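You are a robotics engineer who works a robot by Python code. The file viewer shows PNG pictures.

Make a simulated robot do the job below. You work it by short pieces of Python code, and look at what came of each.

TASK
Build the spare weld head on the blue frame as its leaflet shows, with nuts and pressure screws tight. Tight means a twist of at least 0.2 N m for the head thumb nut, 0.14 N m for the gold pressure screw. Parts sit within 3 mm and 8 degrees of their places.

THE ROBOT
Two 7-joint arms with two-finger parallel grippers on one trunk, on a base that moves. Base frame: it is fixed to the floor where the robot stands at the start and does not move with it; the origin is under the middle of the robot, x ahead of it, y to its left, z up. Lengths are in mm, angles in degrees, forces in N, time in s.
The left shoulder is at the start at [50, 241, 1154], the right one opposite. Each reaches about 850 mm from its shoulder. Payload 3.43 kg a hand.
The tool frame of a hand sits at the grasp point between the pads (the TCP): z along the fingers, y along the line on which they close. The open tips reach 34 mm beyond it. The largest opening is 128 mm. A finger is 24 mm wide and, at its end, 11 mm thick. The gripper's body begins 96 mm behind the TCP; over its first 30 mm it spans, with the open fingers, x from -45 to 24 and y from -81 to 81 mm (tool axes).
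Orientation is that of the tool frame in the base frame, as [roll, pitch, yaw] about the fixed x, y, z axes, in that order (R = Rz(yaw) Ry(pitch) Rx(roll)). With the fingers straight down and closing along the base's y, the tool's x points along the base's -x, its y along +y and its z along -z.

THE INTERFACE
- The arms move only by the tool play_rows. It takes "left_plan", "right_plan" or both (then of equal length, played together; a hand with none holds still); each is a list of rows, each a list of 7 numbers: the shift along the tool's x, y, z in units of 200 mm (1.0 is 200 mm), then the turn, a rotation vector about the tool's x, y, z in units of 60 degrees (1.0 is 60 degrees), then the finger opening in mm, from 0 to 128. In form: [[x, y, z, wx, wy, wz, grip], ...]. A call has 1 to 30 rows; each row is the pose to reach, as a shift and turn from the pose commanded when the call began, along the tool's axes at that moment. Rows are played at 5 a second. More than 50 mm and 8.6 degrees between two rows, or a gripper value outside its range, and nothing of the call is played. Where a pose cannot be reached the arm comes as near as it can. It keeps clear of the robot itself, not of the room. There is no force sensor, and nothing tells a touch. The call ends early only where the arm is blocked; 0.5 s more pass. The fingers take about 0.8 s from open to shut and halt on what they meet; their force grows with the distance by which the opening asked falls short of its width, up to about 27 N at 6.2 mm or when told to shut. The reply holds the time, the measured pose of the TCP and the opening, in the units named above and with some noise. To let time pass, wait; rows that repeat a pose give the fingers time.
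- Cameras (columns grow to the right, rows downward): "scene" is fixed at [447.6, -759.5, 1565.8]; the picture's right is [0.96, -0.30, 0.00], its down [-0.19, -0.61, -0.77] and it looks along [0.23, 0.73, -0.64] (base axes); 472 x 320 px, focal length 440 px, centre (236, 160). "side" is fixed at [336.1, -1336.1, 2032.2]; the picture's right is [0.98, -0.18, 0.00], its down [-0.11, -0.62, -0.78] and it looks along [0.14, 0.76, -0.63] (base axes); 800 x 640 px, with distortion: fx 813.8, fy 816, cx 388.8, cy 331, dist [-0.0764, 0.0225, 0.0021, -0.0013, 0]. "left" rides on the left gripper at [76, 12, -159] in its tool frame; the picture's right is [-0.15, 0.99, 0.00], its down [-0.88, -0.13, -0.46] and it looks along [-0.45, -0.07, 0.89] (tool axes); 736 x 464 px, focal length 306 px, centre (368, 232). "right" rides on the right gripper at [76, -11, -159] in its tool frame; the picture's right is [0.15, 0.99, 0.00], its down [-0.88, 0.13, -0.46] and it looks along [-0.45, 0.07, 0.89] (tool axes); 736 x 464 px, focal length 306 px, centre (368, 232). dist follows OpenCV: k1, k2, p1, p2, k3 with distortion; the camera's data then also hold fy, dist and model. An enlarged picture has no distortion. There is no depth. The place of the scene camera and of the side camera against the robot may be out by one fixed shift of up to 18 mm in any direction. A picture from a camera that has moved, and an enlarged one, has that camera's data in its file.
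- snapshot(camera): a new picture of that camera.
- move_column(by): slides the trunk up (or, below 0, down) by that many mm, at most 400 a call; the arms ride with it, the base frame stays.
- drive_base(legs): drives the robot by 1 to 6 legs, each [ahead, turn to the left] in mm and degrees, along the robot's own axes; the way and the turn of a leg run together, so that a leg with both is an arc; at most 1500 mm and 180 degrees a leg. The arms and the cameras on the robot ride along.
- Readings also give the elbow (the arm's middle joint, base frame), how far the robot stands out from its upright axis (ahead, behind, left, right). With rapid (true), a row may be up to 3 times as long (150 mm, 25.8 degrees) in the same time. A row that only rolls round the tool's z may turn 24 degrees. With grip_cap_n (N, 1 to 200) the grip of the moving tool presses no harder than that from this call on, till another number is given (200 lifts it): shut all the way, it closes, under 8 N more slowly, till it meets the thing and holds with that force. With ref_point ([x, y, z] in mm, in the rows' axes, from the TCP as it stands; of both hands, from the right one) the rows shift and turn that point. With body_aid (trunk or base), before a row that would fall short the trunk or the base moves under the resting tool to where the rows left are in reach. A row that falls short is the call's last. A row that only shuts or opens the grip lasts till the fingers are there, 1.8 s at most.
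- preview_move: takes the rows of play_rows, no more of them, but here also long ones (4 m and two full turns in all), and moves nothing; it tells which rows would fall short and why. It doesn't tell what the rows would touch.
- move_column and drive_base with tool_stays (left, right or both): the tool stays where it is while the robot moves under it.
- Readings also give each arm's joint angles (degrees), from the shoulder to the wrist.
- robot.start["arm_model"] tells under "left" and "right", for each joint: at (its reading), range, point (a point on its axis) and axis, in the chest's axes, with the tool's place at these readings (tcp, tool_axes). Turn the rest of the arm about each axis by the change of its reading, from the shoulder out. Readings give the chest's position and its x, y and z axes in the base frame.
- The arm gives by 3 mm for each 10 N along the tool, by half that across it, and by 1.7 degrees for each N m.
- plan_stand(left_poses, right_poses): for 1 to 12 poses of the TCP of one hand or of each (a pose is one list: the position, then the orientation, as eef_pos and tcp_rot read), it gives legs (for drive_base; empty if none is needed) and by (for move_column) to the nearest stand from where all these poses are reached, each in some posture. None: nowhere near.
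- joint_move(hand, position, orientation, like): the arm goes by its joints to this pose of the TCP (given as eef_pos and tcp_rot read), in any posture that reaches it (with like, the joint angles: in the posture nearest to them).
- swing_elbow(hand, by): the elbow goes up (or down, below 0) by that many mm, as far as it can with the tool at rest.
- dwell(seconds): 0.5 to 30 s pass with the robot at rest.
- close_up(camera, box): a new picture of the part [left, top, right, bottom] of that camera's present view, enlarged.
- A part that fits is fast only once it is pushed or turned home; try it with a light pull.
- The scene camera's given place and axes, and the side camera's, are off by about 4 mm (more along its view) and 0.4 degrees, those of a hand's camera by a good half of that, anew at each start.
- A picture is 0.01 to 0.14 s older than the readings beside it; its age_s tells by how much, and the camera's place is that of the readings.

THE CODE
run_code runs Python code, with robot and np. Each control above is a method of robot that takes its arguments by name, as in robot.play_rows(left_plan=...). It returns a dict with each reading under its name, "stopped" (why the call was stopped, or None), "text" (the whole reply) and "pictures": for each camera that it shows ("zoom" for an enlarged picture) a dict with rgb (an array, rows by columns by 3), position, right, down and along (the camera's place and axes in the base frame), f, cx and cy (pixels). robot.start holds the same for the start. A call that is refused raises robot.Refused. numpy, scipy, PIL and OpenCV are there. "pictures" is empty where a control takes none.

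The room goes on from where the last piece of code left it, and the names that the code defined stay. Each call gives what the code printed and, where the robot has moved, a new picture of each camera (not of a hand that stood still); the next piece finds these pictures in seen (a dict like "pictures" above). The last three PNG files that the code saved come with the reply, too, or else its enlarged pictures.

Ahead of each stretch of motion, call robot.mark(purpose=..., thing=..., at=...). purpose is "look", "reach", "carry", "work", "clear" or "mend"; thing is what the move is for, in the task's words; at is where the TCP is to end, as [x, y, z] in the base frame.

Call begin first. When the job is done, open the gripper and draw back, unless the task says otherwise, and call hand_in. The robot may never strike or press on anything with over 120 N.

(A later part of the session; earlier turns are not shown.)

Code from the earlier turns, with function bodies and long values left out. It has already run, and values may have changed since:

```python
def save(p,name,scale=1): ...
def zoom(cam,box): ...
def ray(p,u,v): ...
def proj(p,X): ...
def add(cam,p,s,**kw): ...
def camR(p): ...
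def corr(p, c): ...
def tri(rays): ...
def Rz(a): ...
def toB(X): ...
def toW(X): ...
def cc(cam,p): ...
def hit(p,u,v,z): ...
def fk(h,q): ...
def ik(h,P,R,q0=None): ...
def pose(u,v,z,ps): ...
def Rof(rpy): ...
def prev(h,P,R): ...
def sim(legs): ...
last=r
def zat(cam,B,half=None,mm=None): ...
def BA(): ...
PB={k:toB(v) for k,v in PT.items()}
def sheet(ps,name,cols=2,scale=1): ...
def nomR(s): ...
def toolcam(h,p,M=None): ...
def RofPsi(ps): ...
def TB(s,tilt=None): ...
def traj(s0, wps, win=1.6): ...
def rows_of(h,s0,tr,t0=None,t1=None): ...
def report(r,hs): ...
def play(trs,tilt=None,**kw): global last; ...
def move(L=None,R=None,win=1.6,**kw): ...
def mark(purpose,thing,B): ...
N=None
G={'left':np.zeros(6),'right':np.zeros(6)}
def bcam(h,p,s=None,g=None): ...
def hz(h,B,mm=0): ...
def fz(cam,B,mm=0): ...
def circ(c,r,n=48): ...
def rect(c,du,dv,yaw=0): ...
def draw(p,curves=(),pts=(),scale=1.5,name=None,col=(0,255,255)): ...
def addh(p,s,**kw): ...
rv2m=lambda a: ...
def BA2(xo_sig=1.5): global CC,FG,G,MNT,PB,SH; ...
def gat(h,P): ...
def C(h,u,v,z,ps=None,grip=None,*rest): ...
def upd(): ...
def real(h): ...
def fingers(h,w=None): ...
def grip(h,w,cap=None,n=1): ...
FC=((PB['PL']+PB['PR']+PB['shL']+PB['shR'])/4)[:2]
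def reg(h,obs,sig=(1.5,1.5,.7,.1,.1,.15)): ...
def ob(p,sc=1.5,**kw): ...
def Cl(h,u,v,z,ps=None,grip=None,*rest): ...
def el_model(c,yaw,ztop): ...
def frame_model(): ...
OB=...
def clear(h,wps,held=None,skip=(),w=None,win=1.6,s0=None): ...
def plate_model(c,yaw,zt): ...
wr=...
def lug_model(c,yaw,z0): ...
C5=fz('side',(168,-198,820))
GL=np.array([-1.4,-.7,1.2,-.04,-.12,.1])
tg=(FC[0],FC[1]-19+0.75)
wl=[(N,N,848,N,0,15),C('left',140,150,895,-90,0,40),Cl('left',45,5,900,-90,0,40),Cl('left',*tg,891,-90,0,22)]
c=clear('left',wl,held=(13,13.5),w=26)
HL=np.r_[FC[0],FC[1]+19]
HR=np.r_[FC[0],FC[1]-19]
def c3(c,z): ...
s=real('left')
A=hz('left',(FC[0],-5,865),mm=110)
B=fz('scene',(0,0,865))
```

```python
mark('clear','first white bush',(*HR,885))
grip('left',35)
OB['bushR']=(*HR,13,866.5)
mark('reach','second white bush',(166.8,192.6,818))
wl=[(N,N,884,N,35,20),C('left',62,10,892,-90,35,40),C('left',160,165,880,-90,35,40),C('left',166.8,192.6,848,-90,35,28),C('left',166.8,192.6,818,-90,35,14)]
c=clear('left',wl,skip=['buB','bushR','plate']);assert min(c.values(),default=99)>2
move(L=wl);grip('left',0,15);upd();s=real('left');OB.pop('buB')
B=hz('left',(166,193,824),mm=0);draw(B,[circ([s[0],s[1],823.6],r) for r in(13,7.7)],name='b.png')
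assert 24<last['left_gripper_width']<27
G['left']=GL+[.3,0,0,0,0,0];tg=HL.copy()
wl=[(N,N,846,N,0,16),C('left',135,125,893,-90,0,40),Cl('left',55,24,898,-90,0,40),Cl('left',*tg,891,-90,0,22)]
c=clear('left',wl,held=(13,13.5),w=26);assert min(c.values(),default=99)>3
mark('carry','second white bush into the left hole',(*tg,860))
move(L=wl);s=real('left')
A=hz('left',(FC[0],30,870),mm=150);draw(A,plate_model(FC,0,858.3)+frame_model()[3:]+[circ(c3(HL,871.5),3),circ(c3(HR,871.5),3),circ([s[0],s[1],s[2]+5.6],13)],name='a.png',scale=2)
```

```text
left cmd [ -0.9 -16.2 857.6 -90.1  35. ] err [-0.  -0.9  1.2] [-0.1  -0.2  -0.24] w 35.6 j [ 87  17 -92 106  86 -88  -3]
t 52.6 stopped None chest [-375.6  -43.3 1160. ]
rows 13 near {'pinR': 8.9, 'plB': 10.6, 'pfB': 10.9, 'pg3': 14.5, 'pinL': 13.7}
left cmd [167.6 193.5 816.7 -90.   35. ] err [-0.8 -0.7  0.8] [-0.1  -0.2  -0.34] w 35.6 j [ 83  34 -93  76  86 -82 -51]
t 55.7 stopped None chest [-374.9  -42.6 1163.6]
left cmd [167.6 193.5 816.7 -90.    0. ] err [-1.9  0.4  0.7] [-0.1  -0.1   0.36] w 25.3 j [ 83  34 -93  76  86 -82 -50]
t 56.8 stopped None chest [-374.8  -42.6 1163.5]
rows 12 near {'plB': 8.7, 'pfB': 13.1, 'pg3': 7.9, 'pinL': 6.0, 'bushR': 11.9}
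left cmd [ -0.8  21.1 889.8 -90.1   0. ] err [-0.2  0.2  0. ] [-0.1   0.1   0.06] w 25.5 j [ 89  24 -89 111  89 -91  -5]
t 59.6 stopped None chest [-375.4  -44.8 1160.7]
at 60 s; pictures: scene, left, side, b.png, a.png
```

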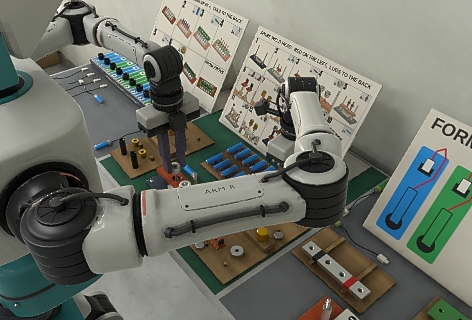

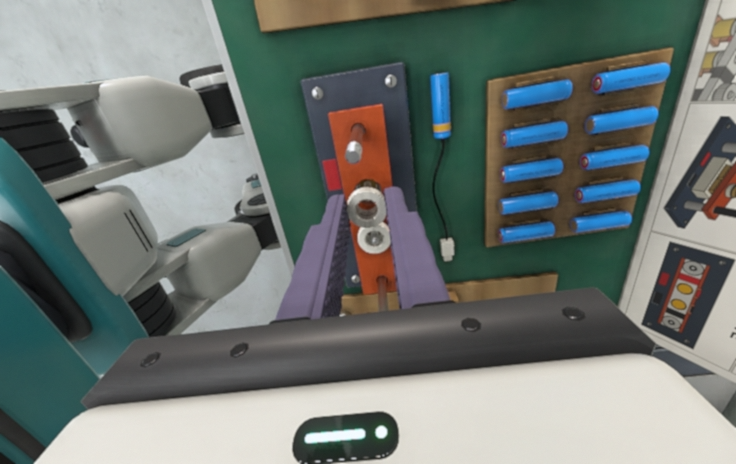

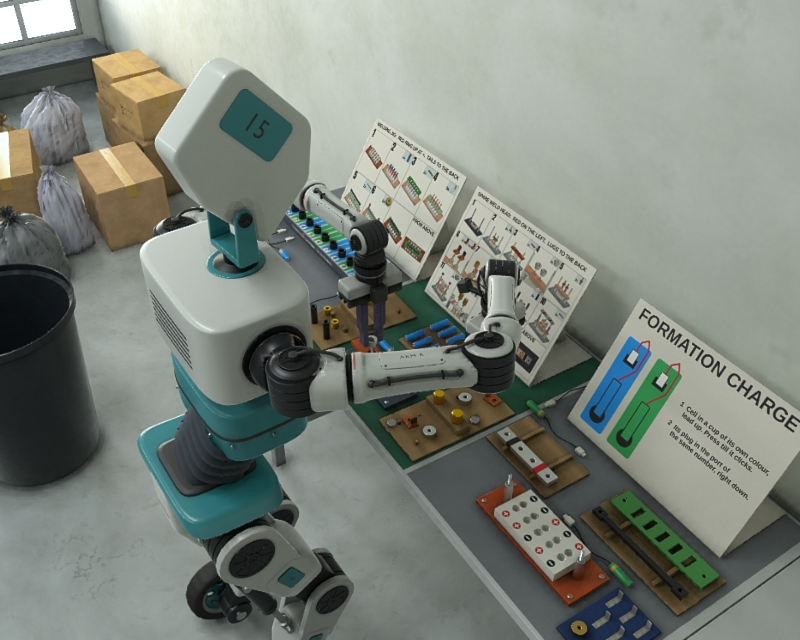

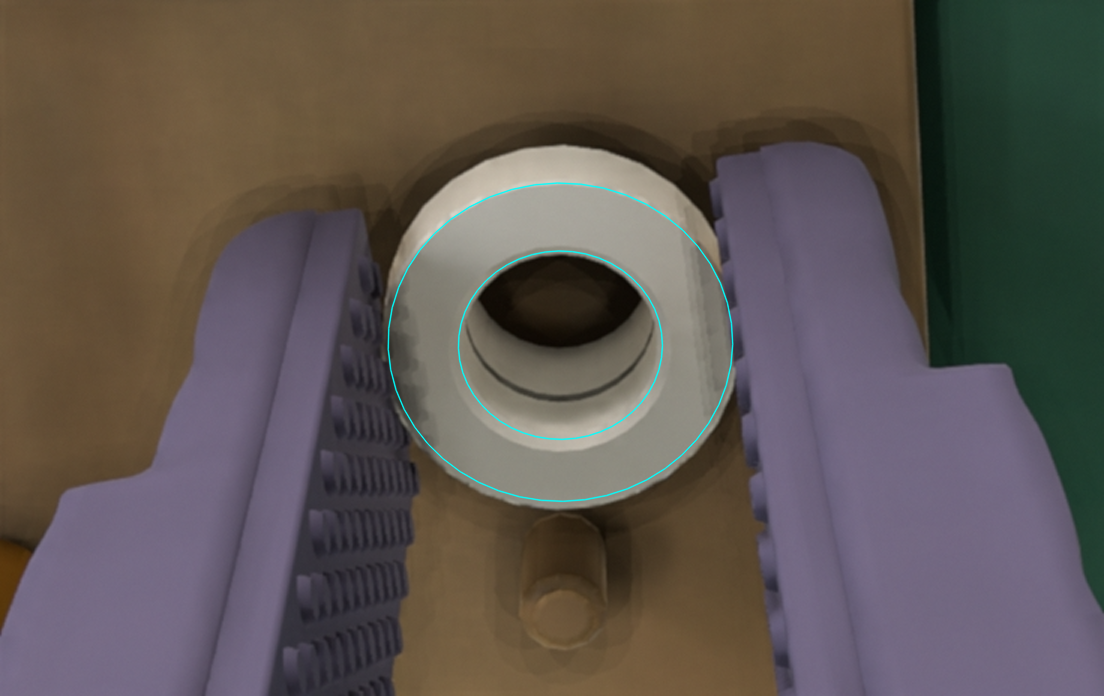

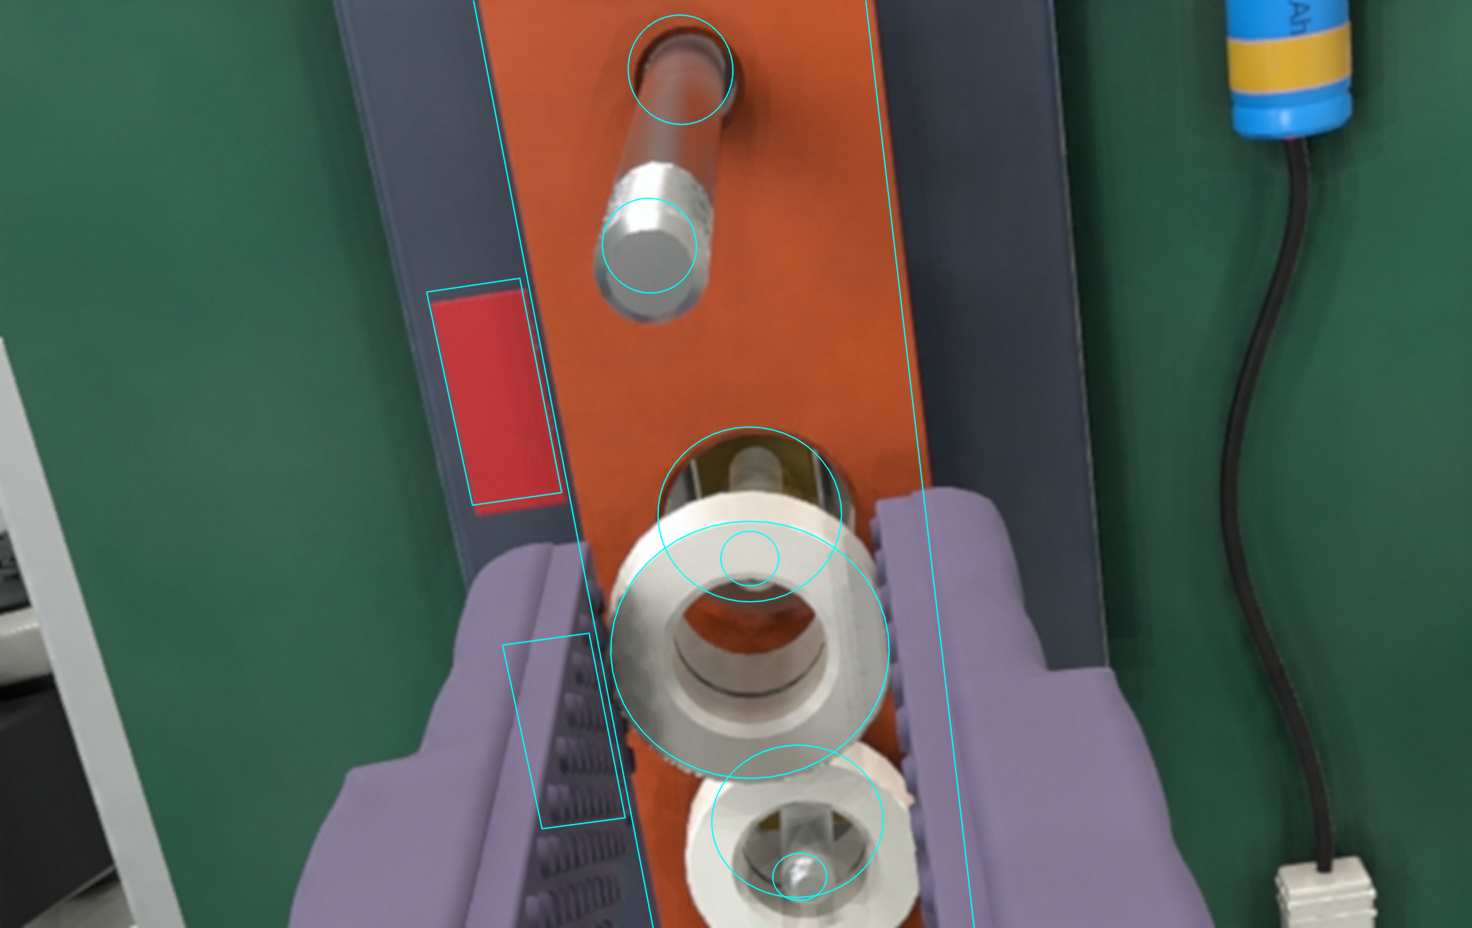

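```python
reg('left',ob(A,2,rFL=(431,302),rBL=(523,290),rFR=(476,515),rBR=(565,502),PL=(653,268))+[(A,2,c3(FC+[0,66],858.3),687,80)])
tg=HL+[0.1,0.35]
move(L=[Cl('left',*tg,875,-90,0,10),Cl('left',*tg,859.3,-90,0,7)]);s=real('left')
A=hz('left',(FC[0],20,865),mm=130);draw(A,plate_model(FC,0,858.3)+frame_model()[3:5]+[circ(c3(HL,866.3),13),circ(c3(HR,866.3),13)],name='a.png',scale=1.5)
```

```text
G [-1.46  0.41  0.74  0.01 -0.07 -0.06] (model [-0.91 -0.84  1.2  -0.06 -0.09  0.  ] ) rms px 1.5244221949771213 real [ -2.23  21.48 890.54 -90.16]
left cmd [ -0.3  20.3 858.6 -89.9   0. ] err [ 0.7 -2.1  1.4] [-0.1  -0.   -0.11] w 25.5 j [ 86  24 -92 110  85 -88  -5]
t 61.0 stopped None chest [-375.6  -44.8 1160.7]
at 61 s; pictures: scene, left, side, a.png
```

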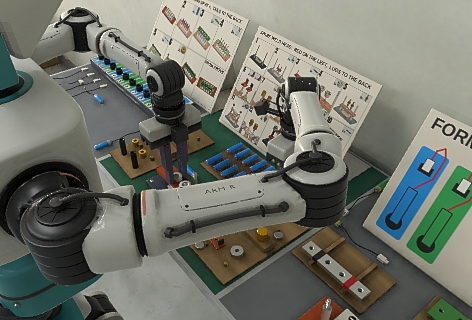

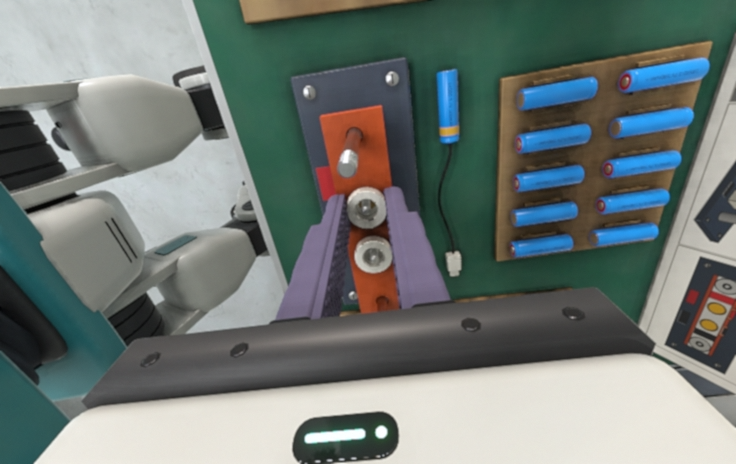

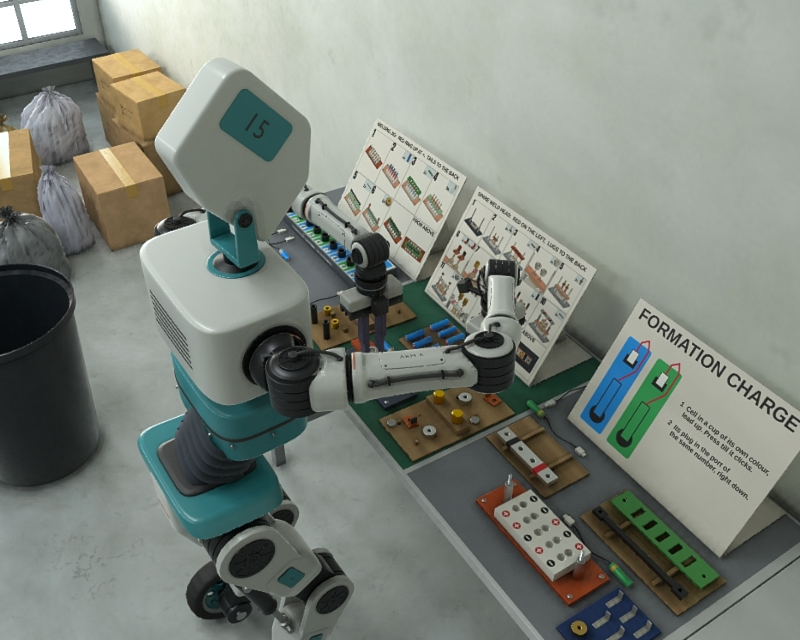

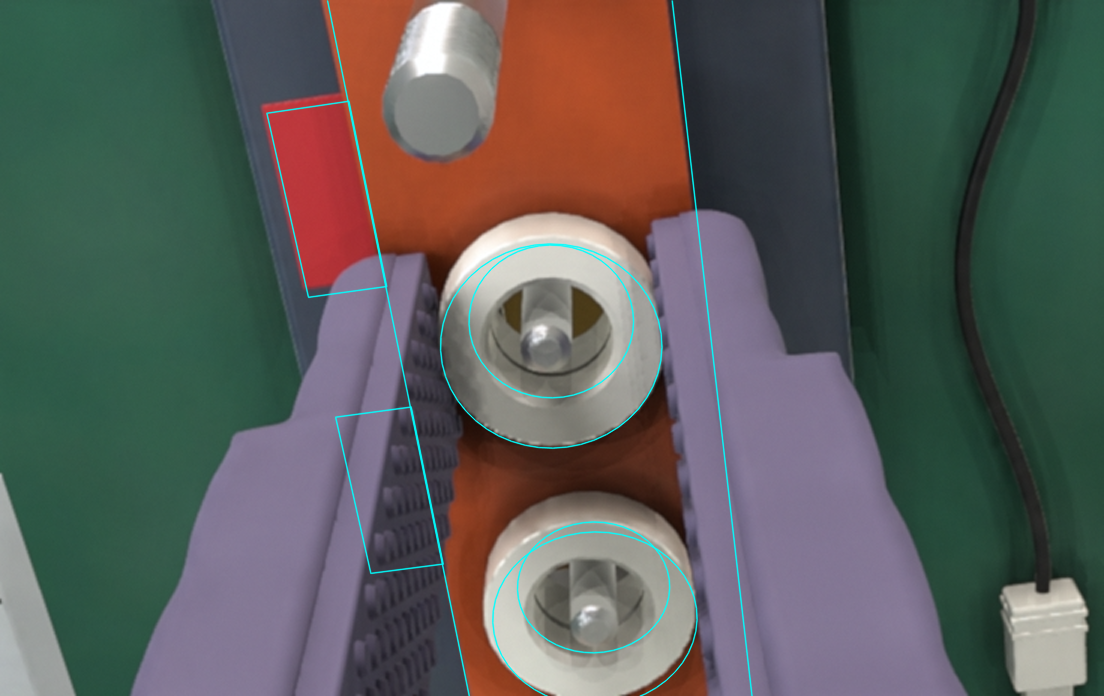

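```python
mark('clear','second white bush',(*HL,885))
grip('left',35)
OB['bushL']=(*HL,13,866.5)
P=(113.1,169.3)
mark('reach','first brass plunger',(*P,833.5))
wl=[(N,N,884,N,35,20),C('left',62,34,892,-90,33,40),C('left',112,150,890,-90,31,40),C('left',*P,872,-90,31,25),C('left',*P,833.5,-90,31,15)]
c=clear('left',wl,skip=['plB','pfB','bushL','bushR','plate']);assert min(c.values(),default=99)>2
move(L=wl);grip('left',0,15);upd();s=real('left');OB.pop('plB');OB.pop('pfB')
B=hz('left',(*P,845),mm=0);draw(B,[circ([s[0],s[1],840.2],11),circ([s[0],s[1],840.2],3.5),circ([s[0],s[1],864.5],2.5)],name='b.png')
assert 19<last['left_gripper_width']<24
G['left']=GL+[.3,0,0,0,0,0];tg=HR.copy()
wl=[(N,N,858,N,0,14),C('left',95,110,905,-90,0,40),Cl('left',50,5,920,-90,0,40),Cl('left',*tg,920,-90,0,25),Cl('left',*tg,906,-90,0,10)]
c=clear('left',wl,held=(11,29),w=22);assert min(c.values(),default=99)>3
mark('carry','first brass plunger into the right bush',(*tg,869))
move(L=wl);s=real('left')
def asm(): return plate_model(FC,0,858.3)[:3]+frame_model()[3:5]+[circ(c3(FC+[0,66],937),2.6)]
A=hz('left',(FC[0],10,875),mm=150);draw(A,asm()+[circ(c3(HL,870.5),1.7),circ(c3(HL,866.3),13),circ([s[0],s[1],s[2]+6.7],11)],name='a.png',scale=2)
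```

```text
left cmd [ -0.3  20.3 858.6 -89.9  35. ] err [-0.  -0.4 -0.3] [ 0.   -0.1   0.29] w 34.5 j [ 86  24 -92 111  85 -88  -5]
t 61.8 stopped None chest [-375.4  -44.8 1160.6]
rows 12 near {'pinL': 8.8}
left cmd [113.9 170.2 832.3 -90.   31. ] err [-0.3  0.1  0.8] [0.3  0.1  0.16] w 31.4 j [ 83  39 -91  92  84 -85 -39]
t 64.7 stopped None chest [-375.7  -44.3 1163. ]
left cmd [113.9 170.2 832.3 -90.    0. ] err [0.1 0.3 0.9] [0.2  0.1  0.36] w 23.4 j [ 83  39 -91  92  84 -85 -39]
t 65.6 stopped None chest [-375.6  -44.4 1163. ]
rows 12 near {'pinR': 5.5, 'bushR': 10.5, 'bushL': 14.1}
left cmd [ -0.8 -16.9 904.8 -90.1   0. ] err [-0.2 -0.7  1.1] [0.   0.2  0.06] w 23.4 j [ 92  17 -89 106  92 -91  -3]
t 68.3 stopped None chest [-375.2  -44.2 1158.5]
at 68 s; pictures: scene, left, side, b.png, a.png
```

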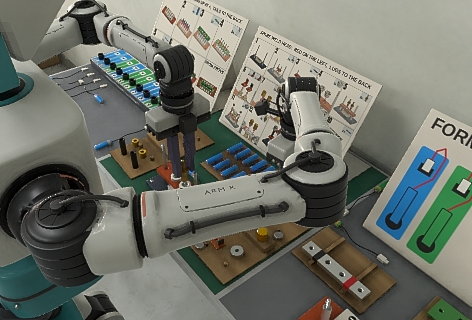

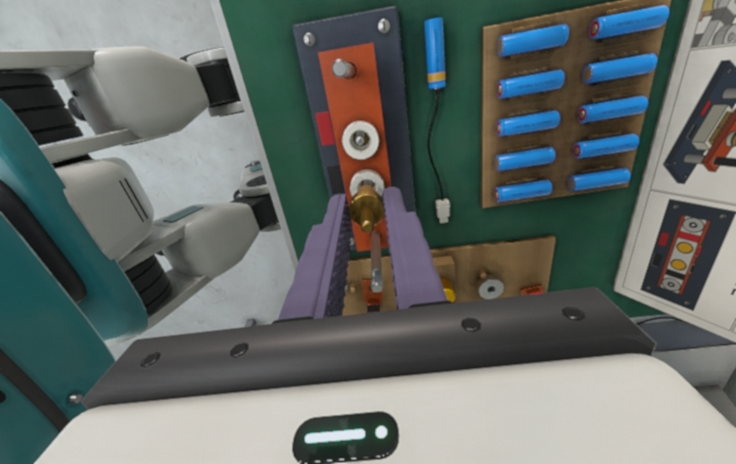

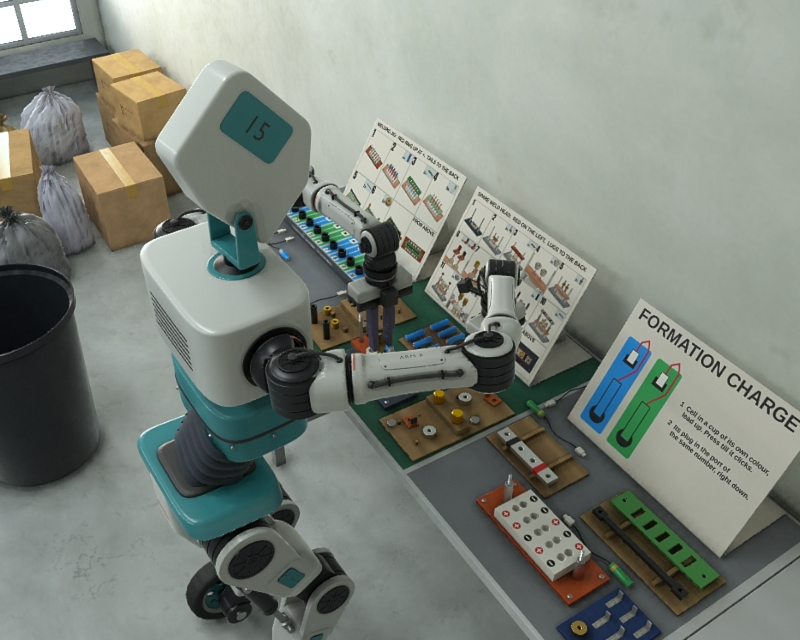

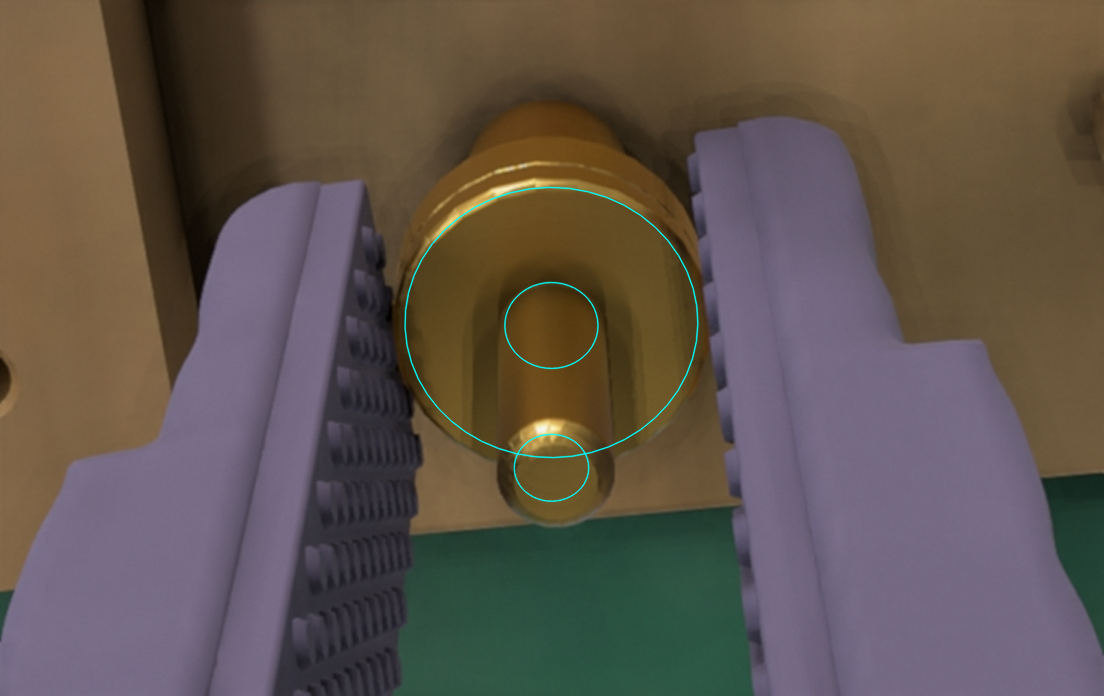

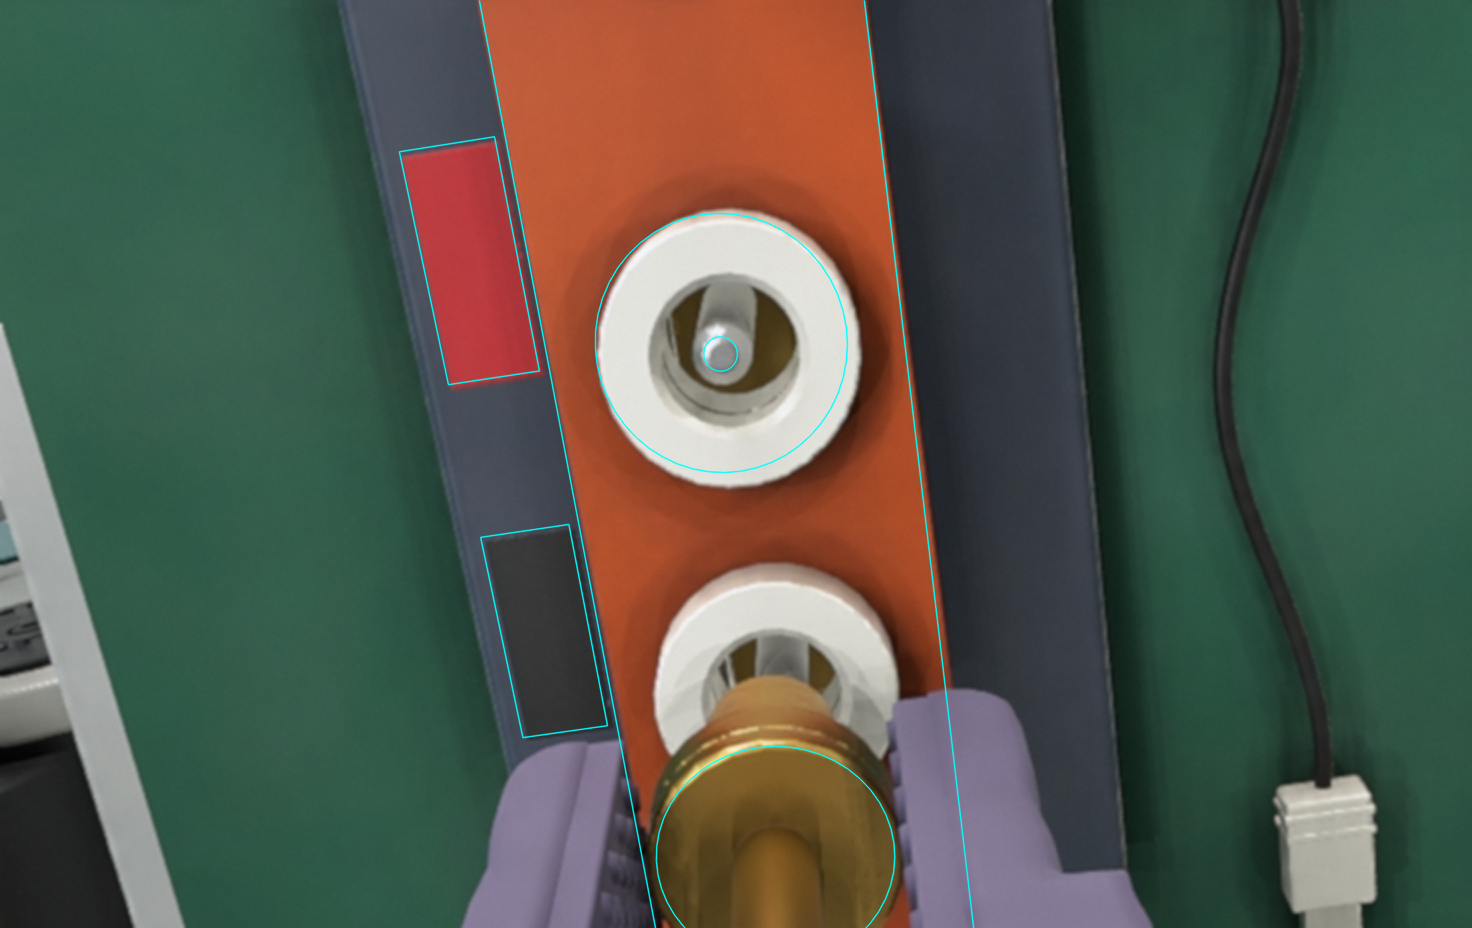

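```python
A=hz('left',(FC[0],-17,885),mm=0);draw(A,[circ(c3(HR,866.3),13.3),circ(c3(HR,866.3),7.9),circ(c3(HR,858),3),circ([s[0],s[1],s[2]+6.7],12),circ([s[0],s[1],s[2]-28.8],6.3),circ([s[0],s[1],s[2]+31],4)],name='a.png',scale=2)
B=fz('scene',(0,-10,880));draw(B,[circ(c3(HR,866.3),13.3),circ([s[0],s[1],s[2]-28.8],6.3),circ([s[0],s[1],s[2]+6.7],12),circ(c3(HR,870.5),1.7)],scale=2,name='b.png')
```

```text
at 68 s; pictures: a.png, b.png
```

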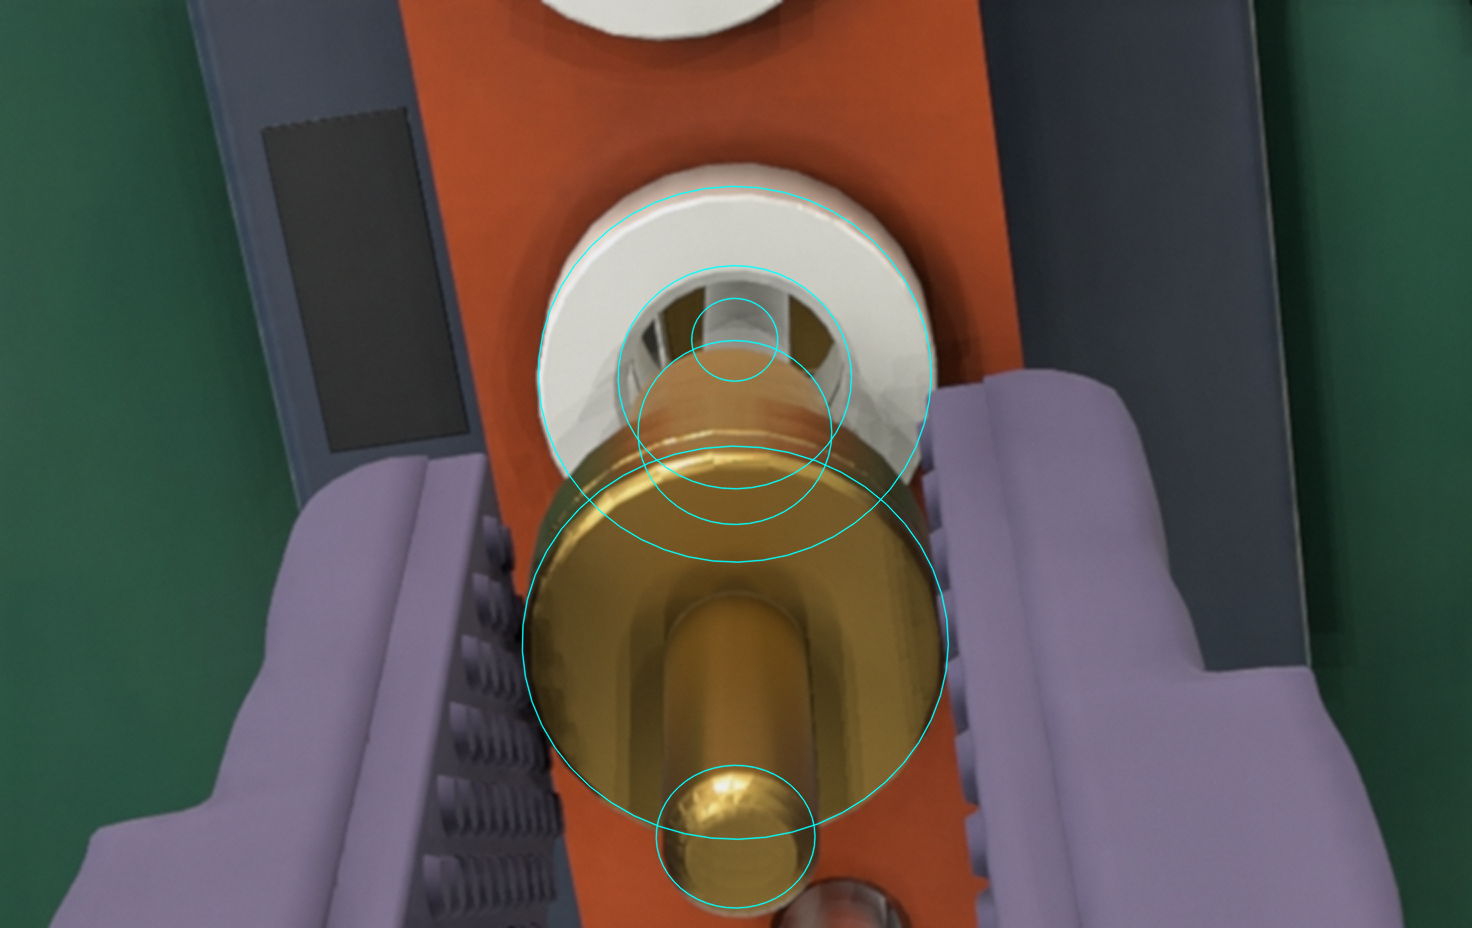

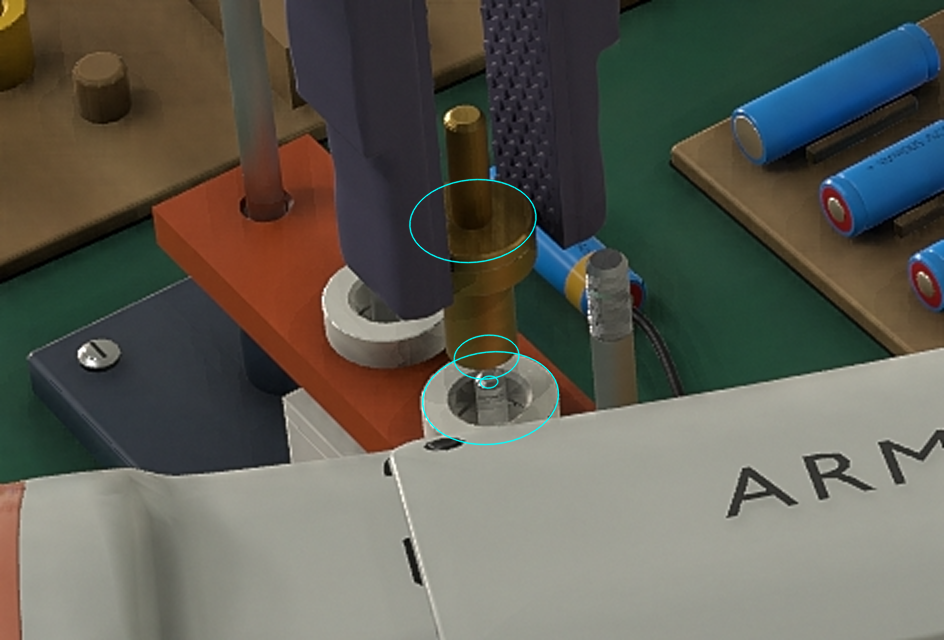

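```python
tg=s[:2]+[0.7,-0.1]
move(L=[Cl('left',*tg,901,-90,0,5),Cl('left',*tg,888,-90,0,6),Cl('left',*tg,869,-90,0,8)]);s=real('left')
A=hz('left',(FC[0],-5,870),mm=110);draw(A,asm()+[circ(c3(HL,870.5),1.7),circ(c3(HL,866.3),13.3),circ([s[0],s[1],s[2]+6.7],12),circ([s[0],s[1],s[2]+31],4)],name='a.png',scale=1.5)
B=fz('scene',(0,-10,880));draw(B,[circ([s[0],s[1],s[2]+6.7],12),circ([s[0],s[1],s[2]+31],3)],scale=2,name='b.png')
```

```text
left cmd [ -0.1 -17.  867.8 -90.1   0. ] err [ 0.3 -0.3  1.7] [0.   0.1  0.06] w 23.4 j [ 88  17 -92 106  88 -88  -3]
t 70.2 stopped None chest [-375.3  -44.2 1158.6]
at 70 s; pictures: scene, left, side, a.png, b.png
```

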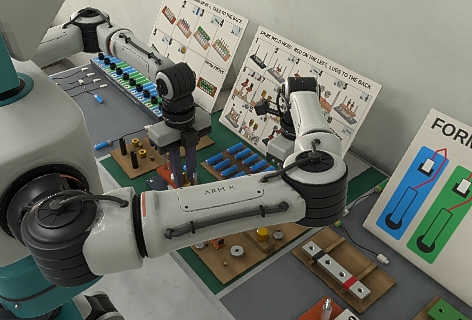

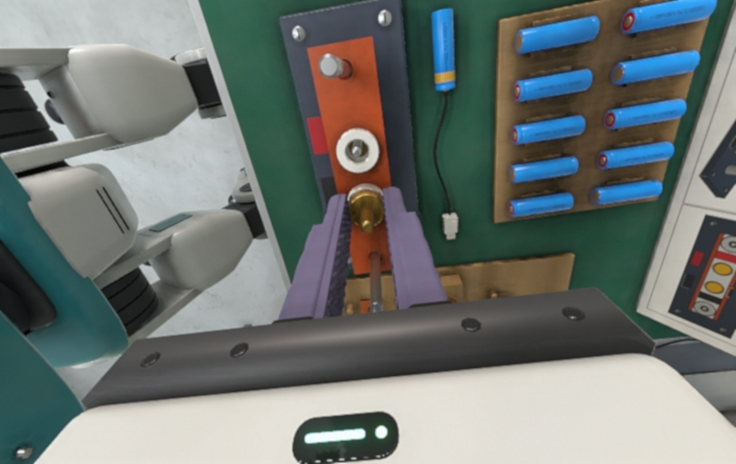

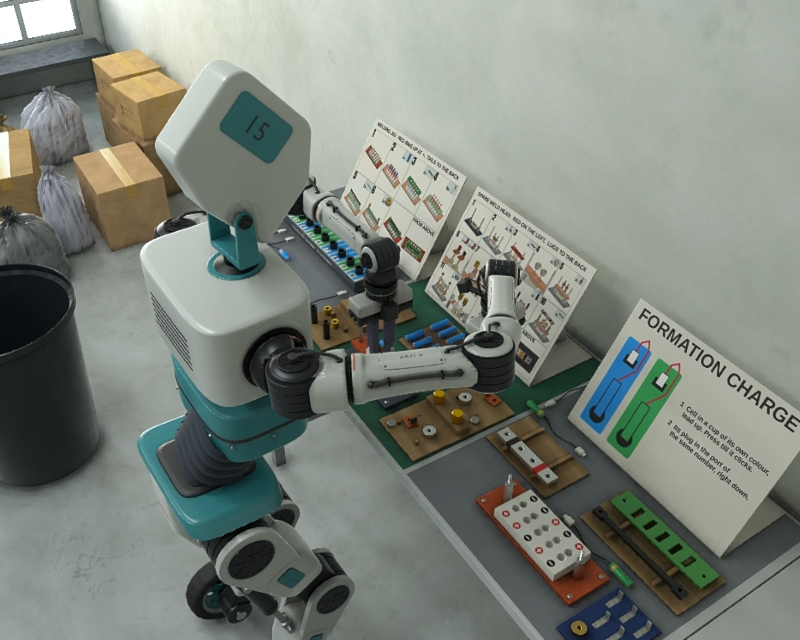

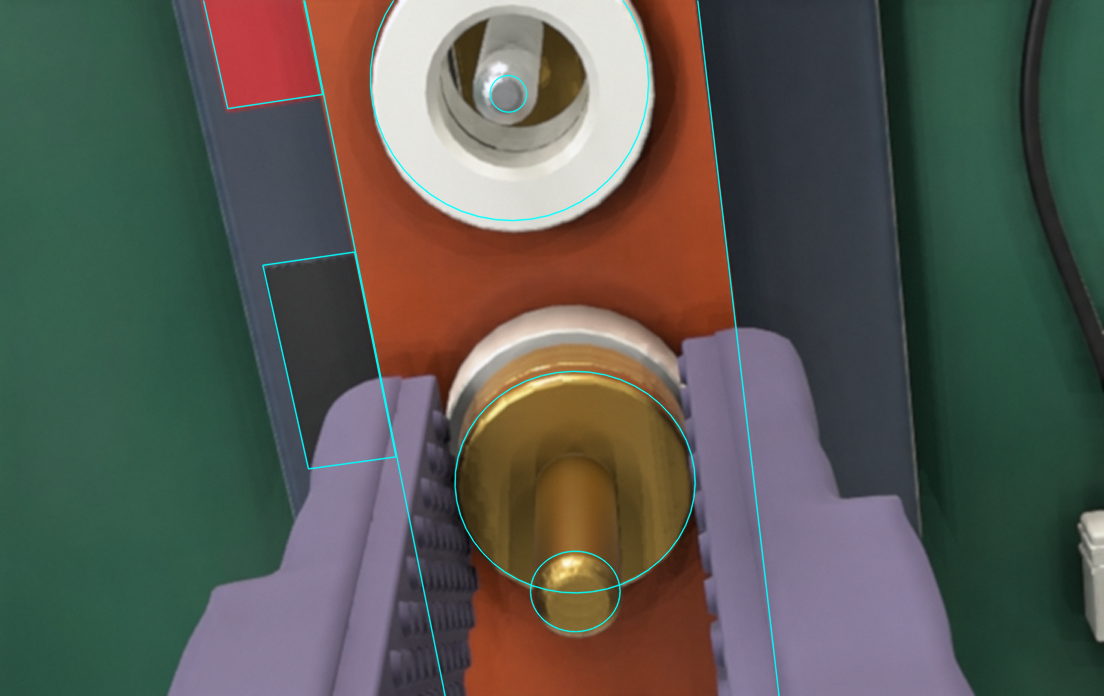

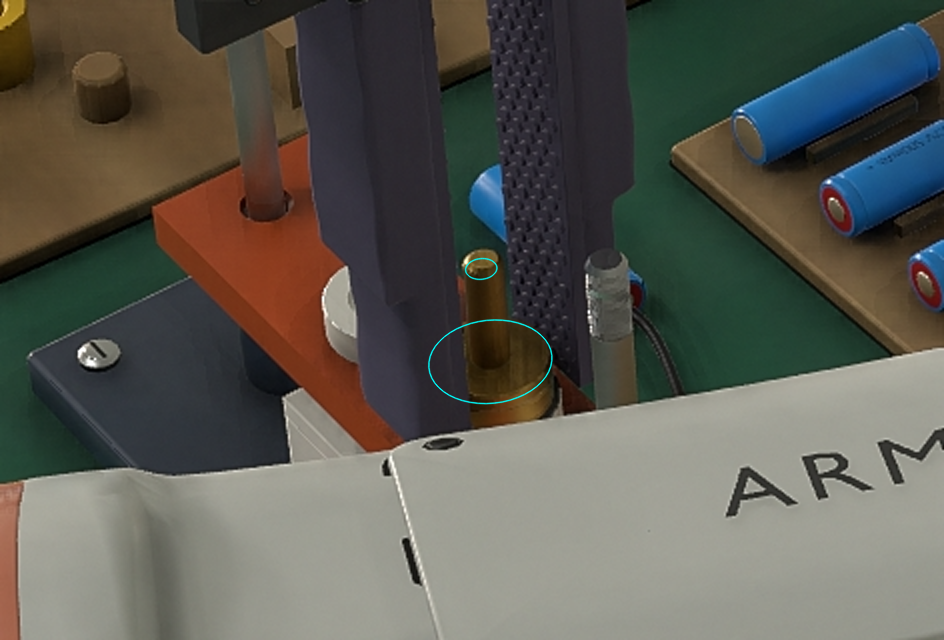

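```python
mark('clear','first brass plunger',(*HR,912))
grip('left',33)
OB['pinR']=(*HR,4,902);OB['flR']=(*HR,12,877)
P=(115.9,237.1)
mark('reach','second brass plunger',(*P,833.5))
wl=[(N,N,914,N,33,22),C('left',62,10,920,-90,33,40),C('left',114,215,895,-90,33,42),C('left',*P,872,-90,33,25),C('left',*P,833.5,-90,33,15)]
c=clear('left',wl,skip=['plA','pfA','flR','bushR','plate']);assert min(c.values(),default=99)>2
move(L=wl);grip('left',0,15);upd();s=real('left');OB.pop('plA');OB.pop('pfA')
B=hz('left',(*P,845),mm=0);draw(B,[circ([s[0],s[1],840.2],12),circ([s[0],s[1],840.2],4),circ([s[0],s[1],865],4)],name='b.png')
assert 21<last['left_gripper_width']<25
G['left']=GL+[.2,.2,0,0,0,0];tg=HL.copy()
wl=[(N,N,858,N,0,14),C('left',100,170,905,-90,0,42),Cl('left',55,22,920,-90,0,40),Cl('left',*tg,920,-90,0,25),Cl('left',*tg,906,-90,0,10)]
c=clear('left',wl,held=(12,29),w=23);assert min(c.values(),default=99)>3
mark('carry','second brass plunger into the left bush',(*tg,869))
move(L=wl);s=real('left')
A=hz('left',(FC[0],25,885),mm=0);draw(A,asm()+[circ(c3(HL,866.3),13.3),circ(c3(HL,866.3),7.9),circ(c3(HL,858),3),circ([s[0],s[1],s[2]+6.7],12),circ([s[0],s[1],s[2]-28.8],6.3),circ([s[0],s[1],s[2]+31.5],4)],name='a.png',scale=2)
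```

```text
left cmd [ -0.1 -17.  867.8 -90.1  33. ] err [ 0.1 -0.3  1.7] [0.   0.1  0.06] w 33.2 j [ 88  17 -92 106  88 -88  -3]
t 71.0 stopped None chest [-375.3  -44.2 1158.5]
rows 15 near {'pinR': 5.9}
left cmd [116.7 238.  832.3 -90.   33. ] err [ 0.2 -0.3 -0.1] [ 0.1   0.2  -0.04] w 33.2 j [ 82  47 -90  90  85 -85 -49]
t 74.5 stopped None chest [-375.2  -43.7 1164.1]
left cmd [116.7 238.  832.3 -90.    0. ] err [-0.  -0.1 -0.1] [-0.1   0.   -0.14] w 23.5 j [ 82  47 -90  91  85 -84 -49]
t 75.6 stopped None chest [-375.3  -43.6 1164.1]
rows 13 near {'pinL': 5.5, 'bushR': 12.7, 'bushL': 10.5, 'flR': 13.7}
left cmd [ -0.7  20.9 904.8 -90.1   0. ] err [-1.3 -1.5  1.5] [ 0.    0.1  -0.04] w 23.5 j [ 90  24 -88 111  91 -91  -5]
t 78.6 stopped None chest [-374.1  -44.8 1165.3]
at 79 s; pictures: scene, left, side, b.png, a.png
```

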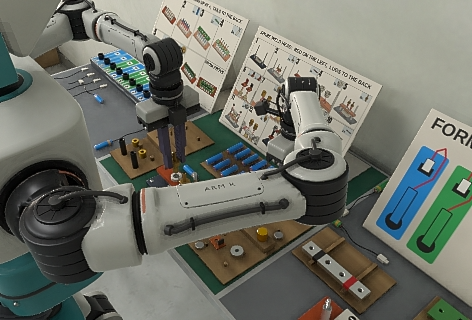

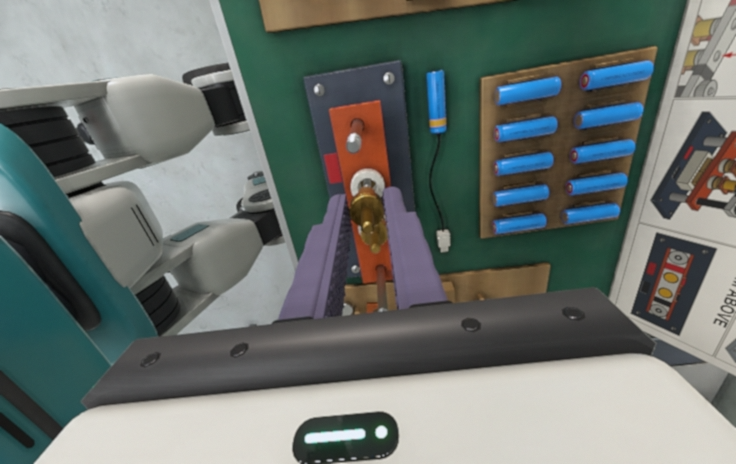

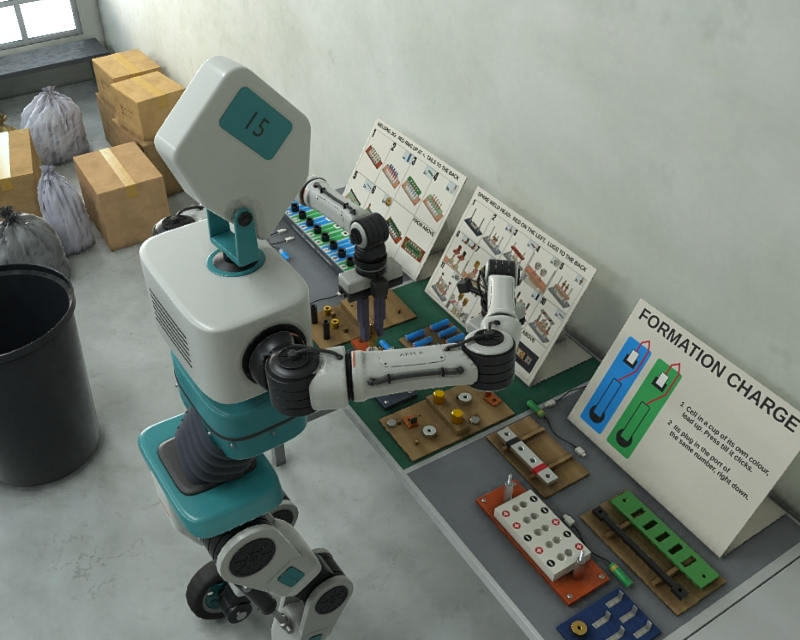

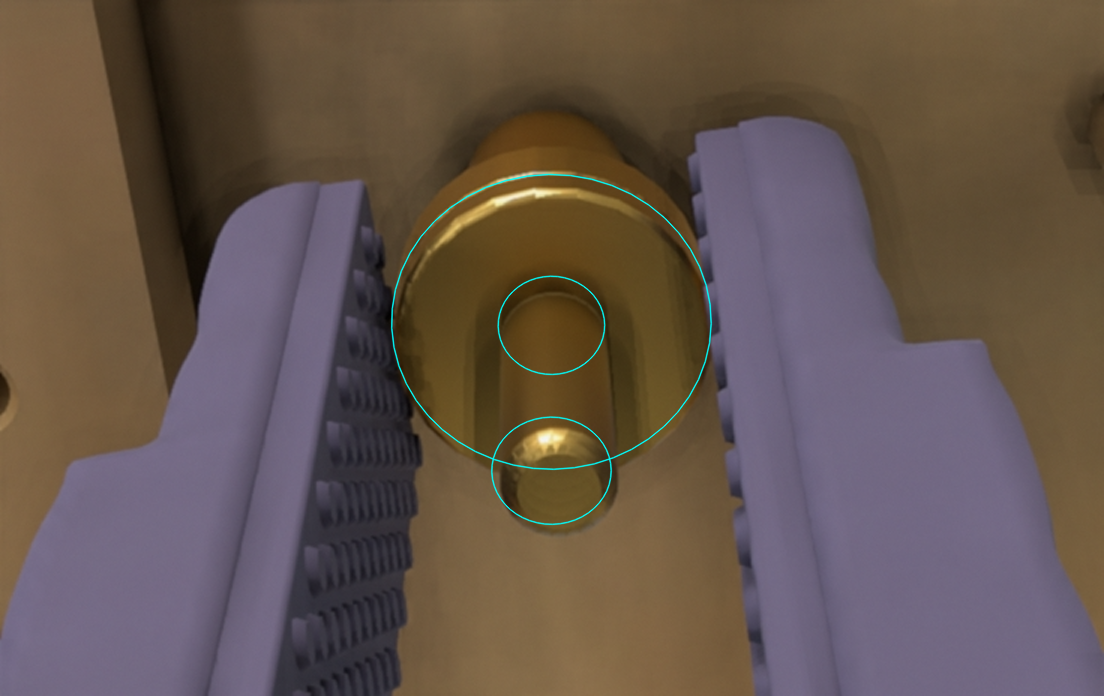

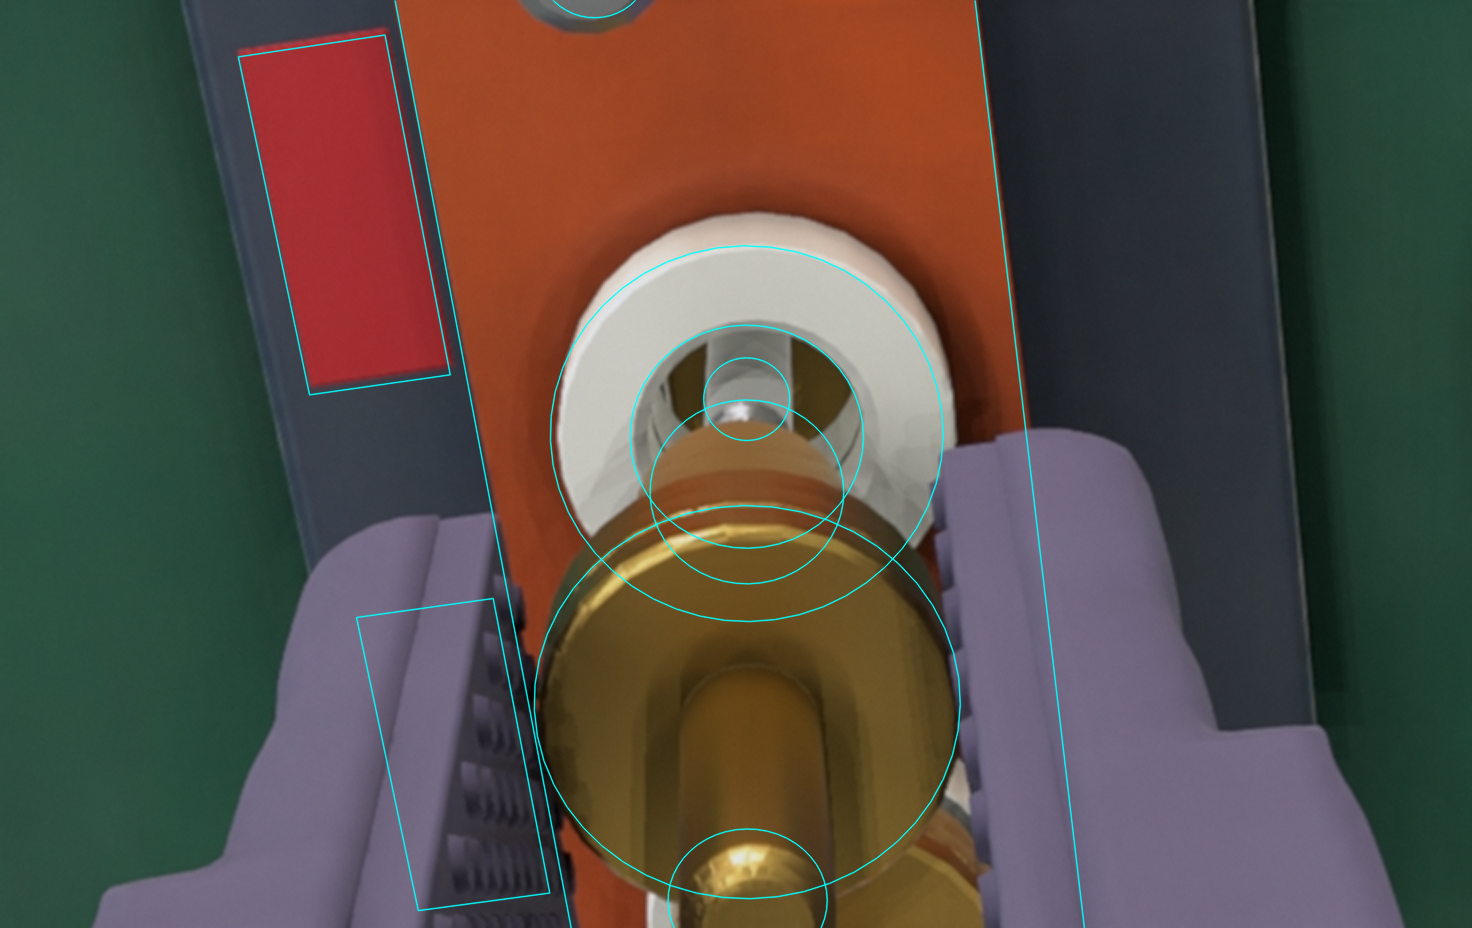

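```python
tg=s[:2]+[0.85,1.35]
move(L=[Cl('left',*tg,902,-90,0,4),Cl('left',*tg,888,-90,0,6),Cl('left',*tg,869,-90,0,8)]);s=real('left')
A=hz('left',(FC[0],5,875),mm=120);draw(A,asm()+[circ(c3(HR,901.5),4),circ(c3(HR,876.7),12),circ([s[0],s[1]-.8,s[2]+6.7],12),circ([s[0],s[1]-.8,s[2]+31.5],4)],name='a.png',scale=1.5)
B=fz('scene',(0,0,880));draw(B,[circ(c3(H,876.7),12) for H in(HL,HR)]+[circ(c3(H,901.5),3) for H in(HL,HR)],scale=2,name='b.png')
```

```text
left cmd [  0.2  22.2 867.8 -90.1   0. ] err [-0.3 -0.6  0.3] [ 0.    0.1  -0.04] w 23.5 j [ 87  24 -91 111  86 -88  -6]
t 80.5 stopped None chest [-373.9  -44.8 1165.3]
at 81 s; pictures: scene, left, side, a.png, b.png
```

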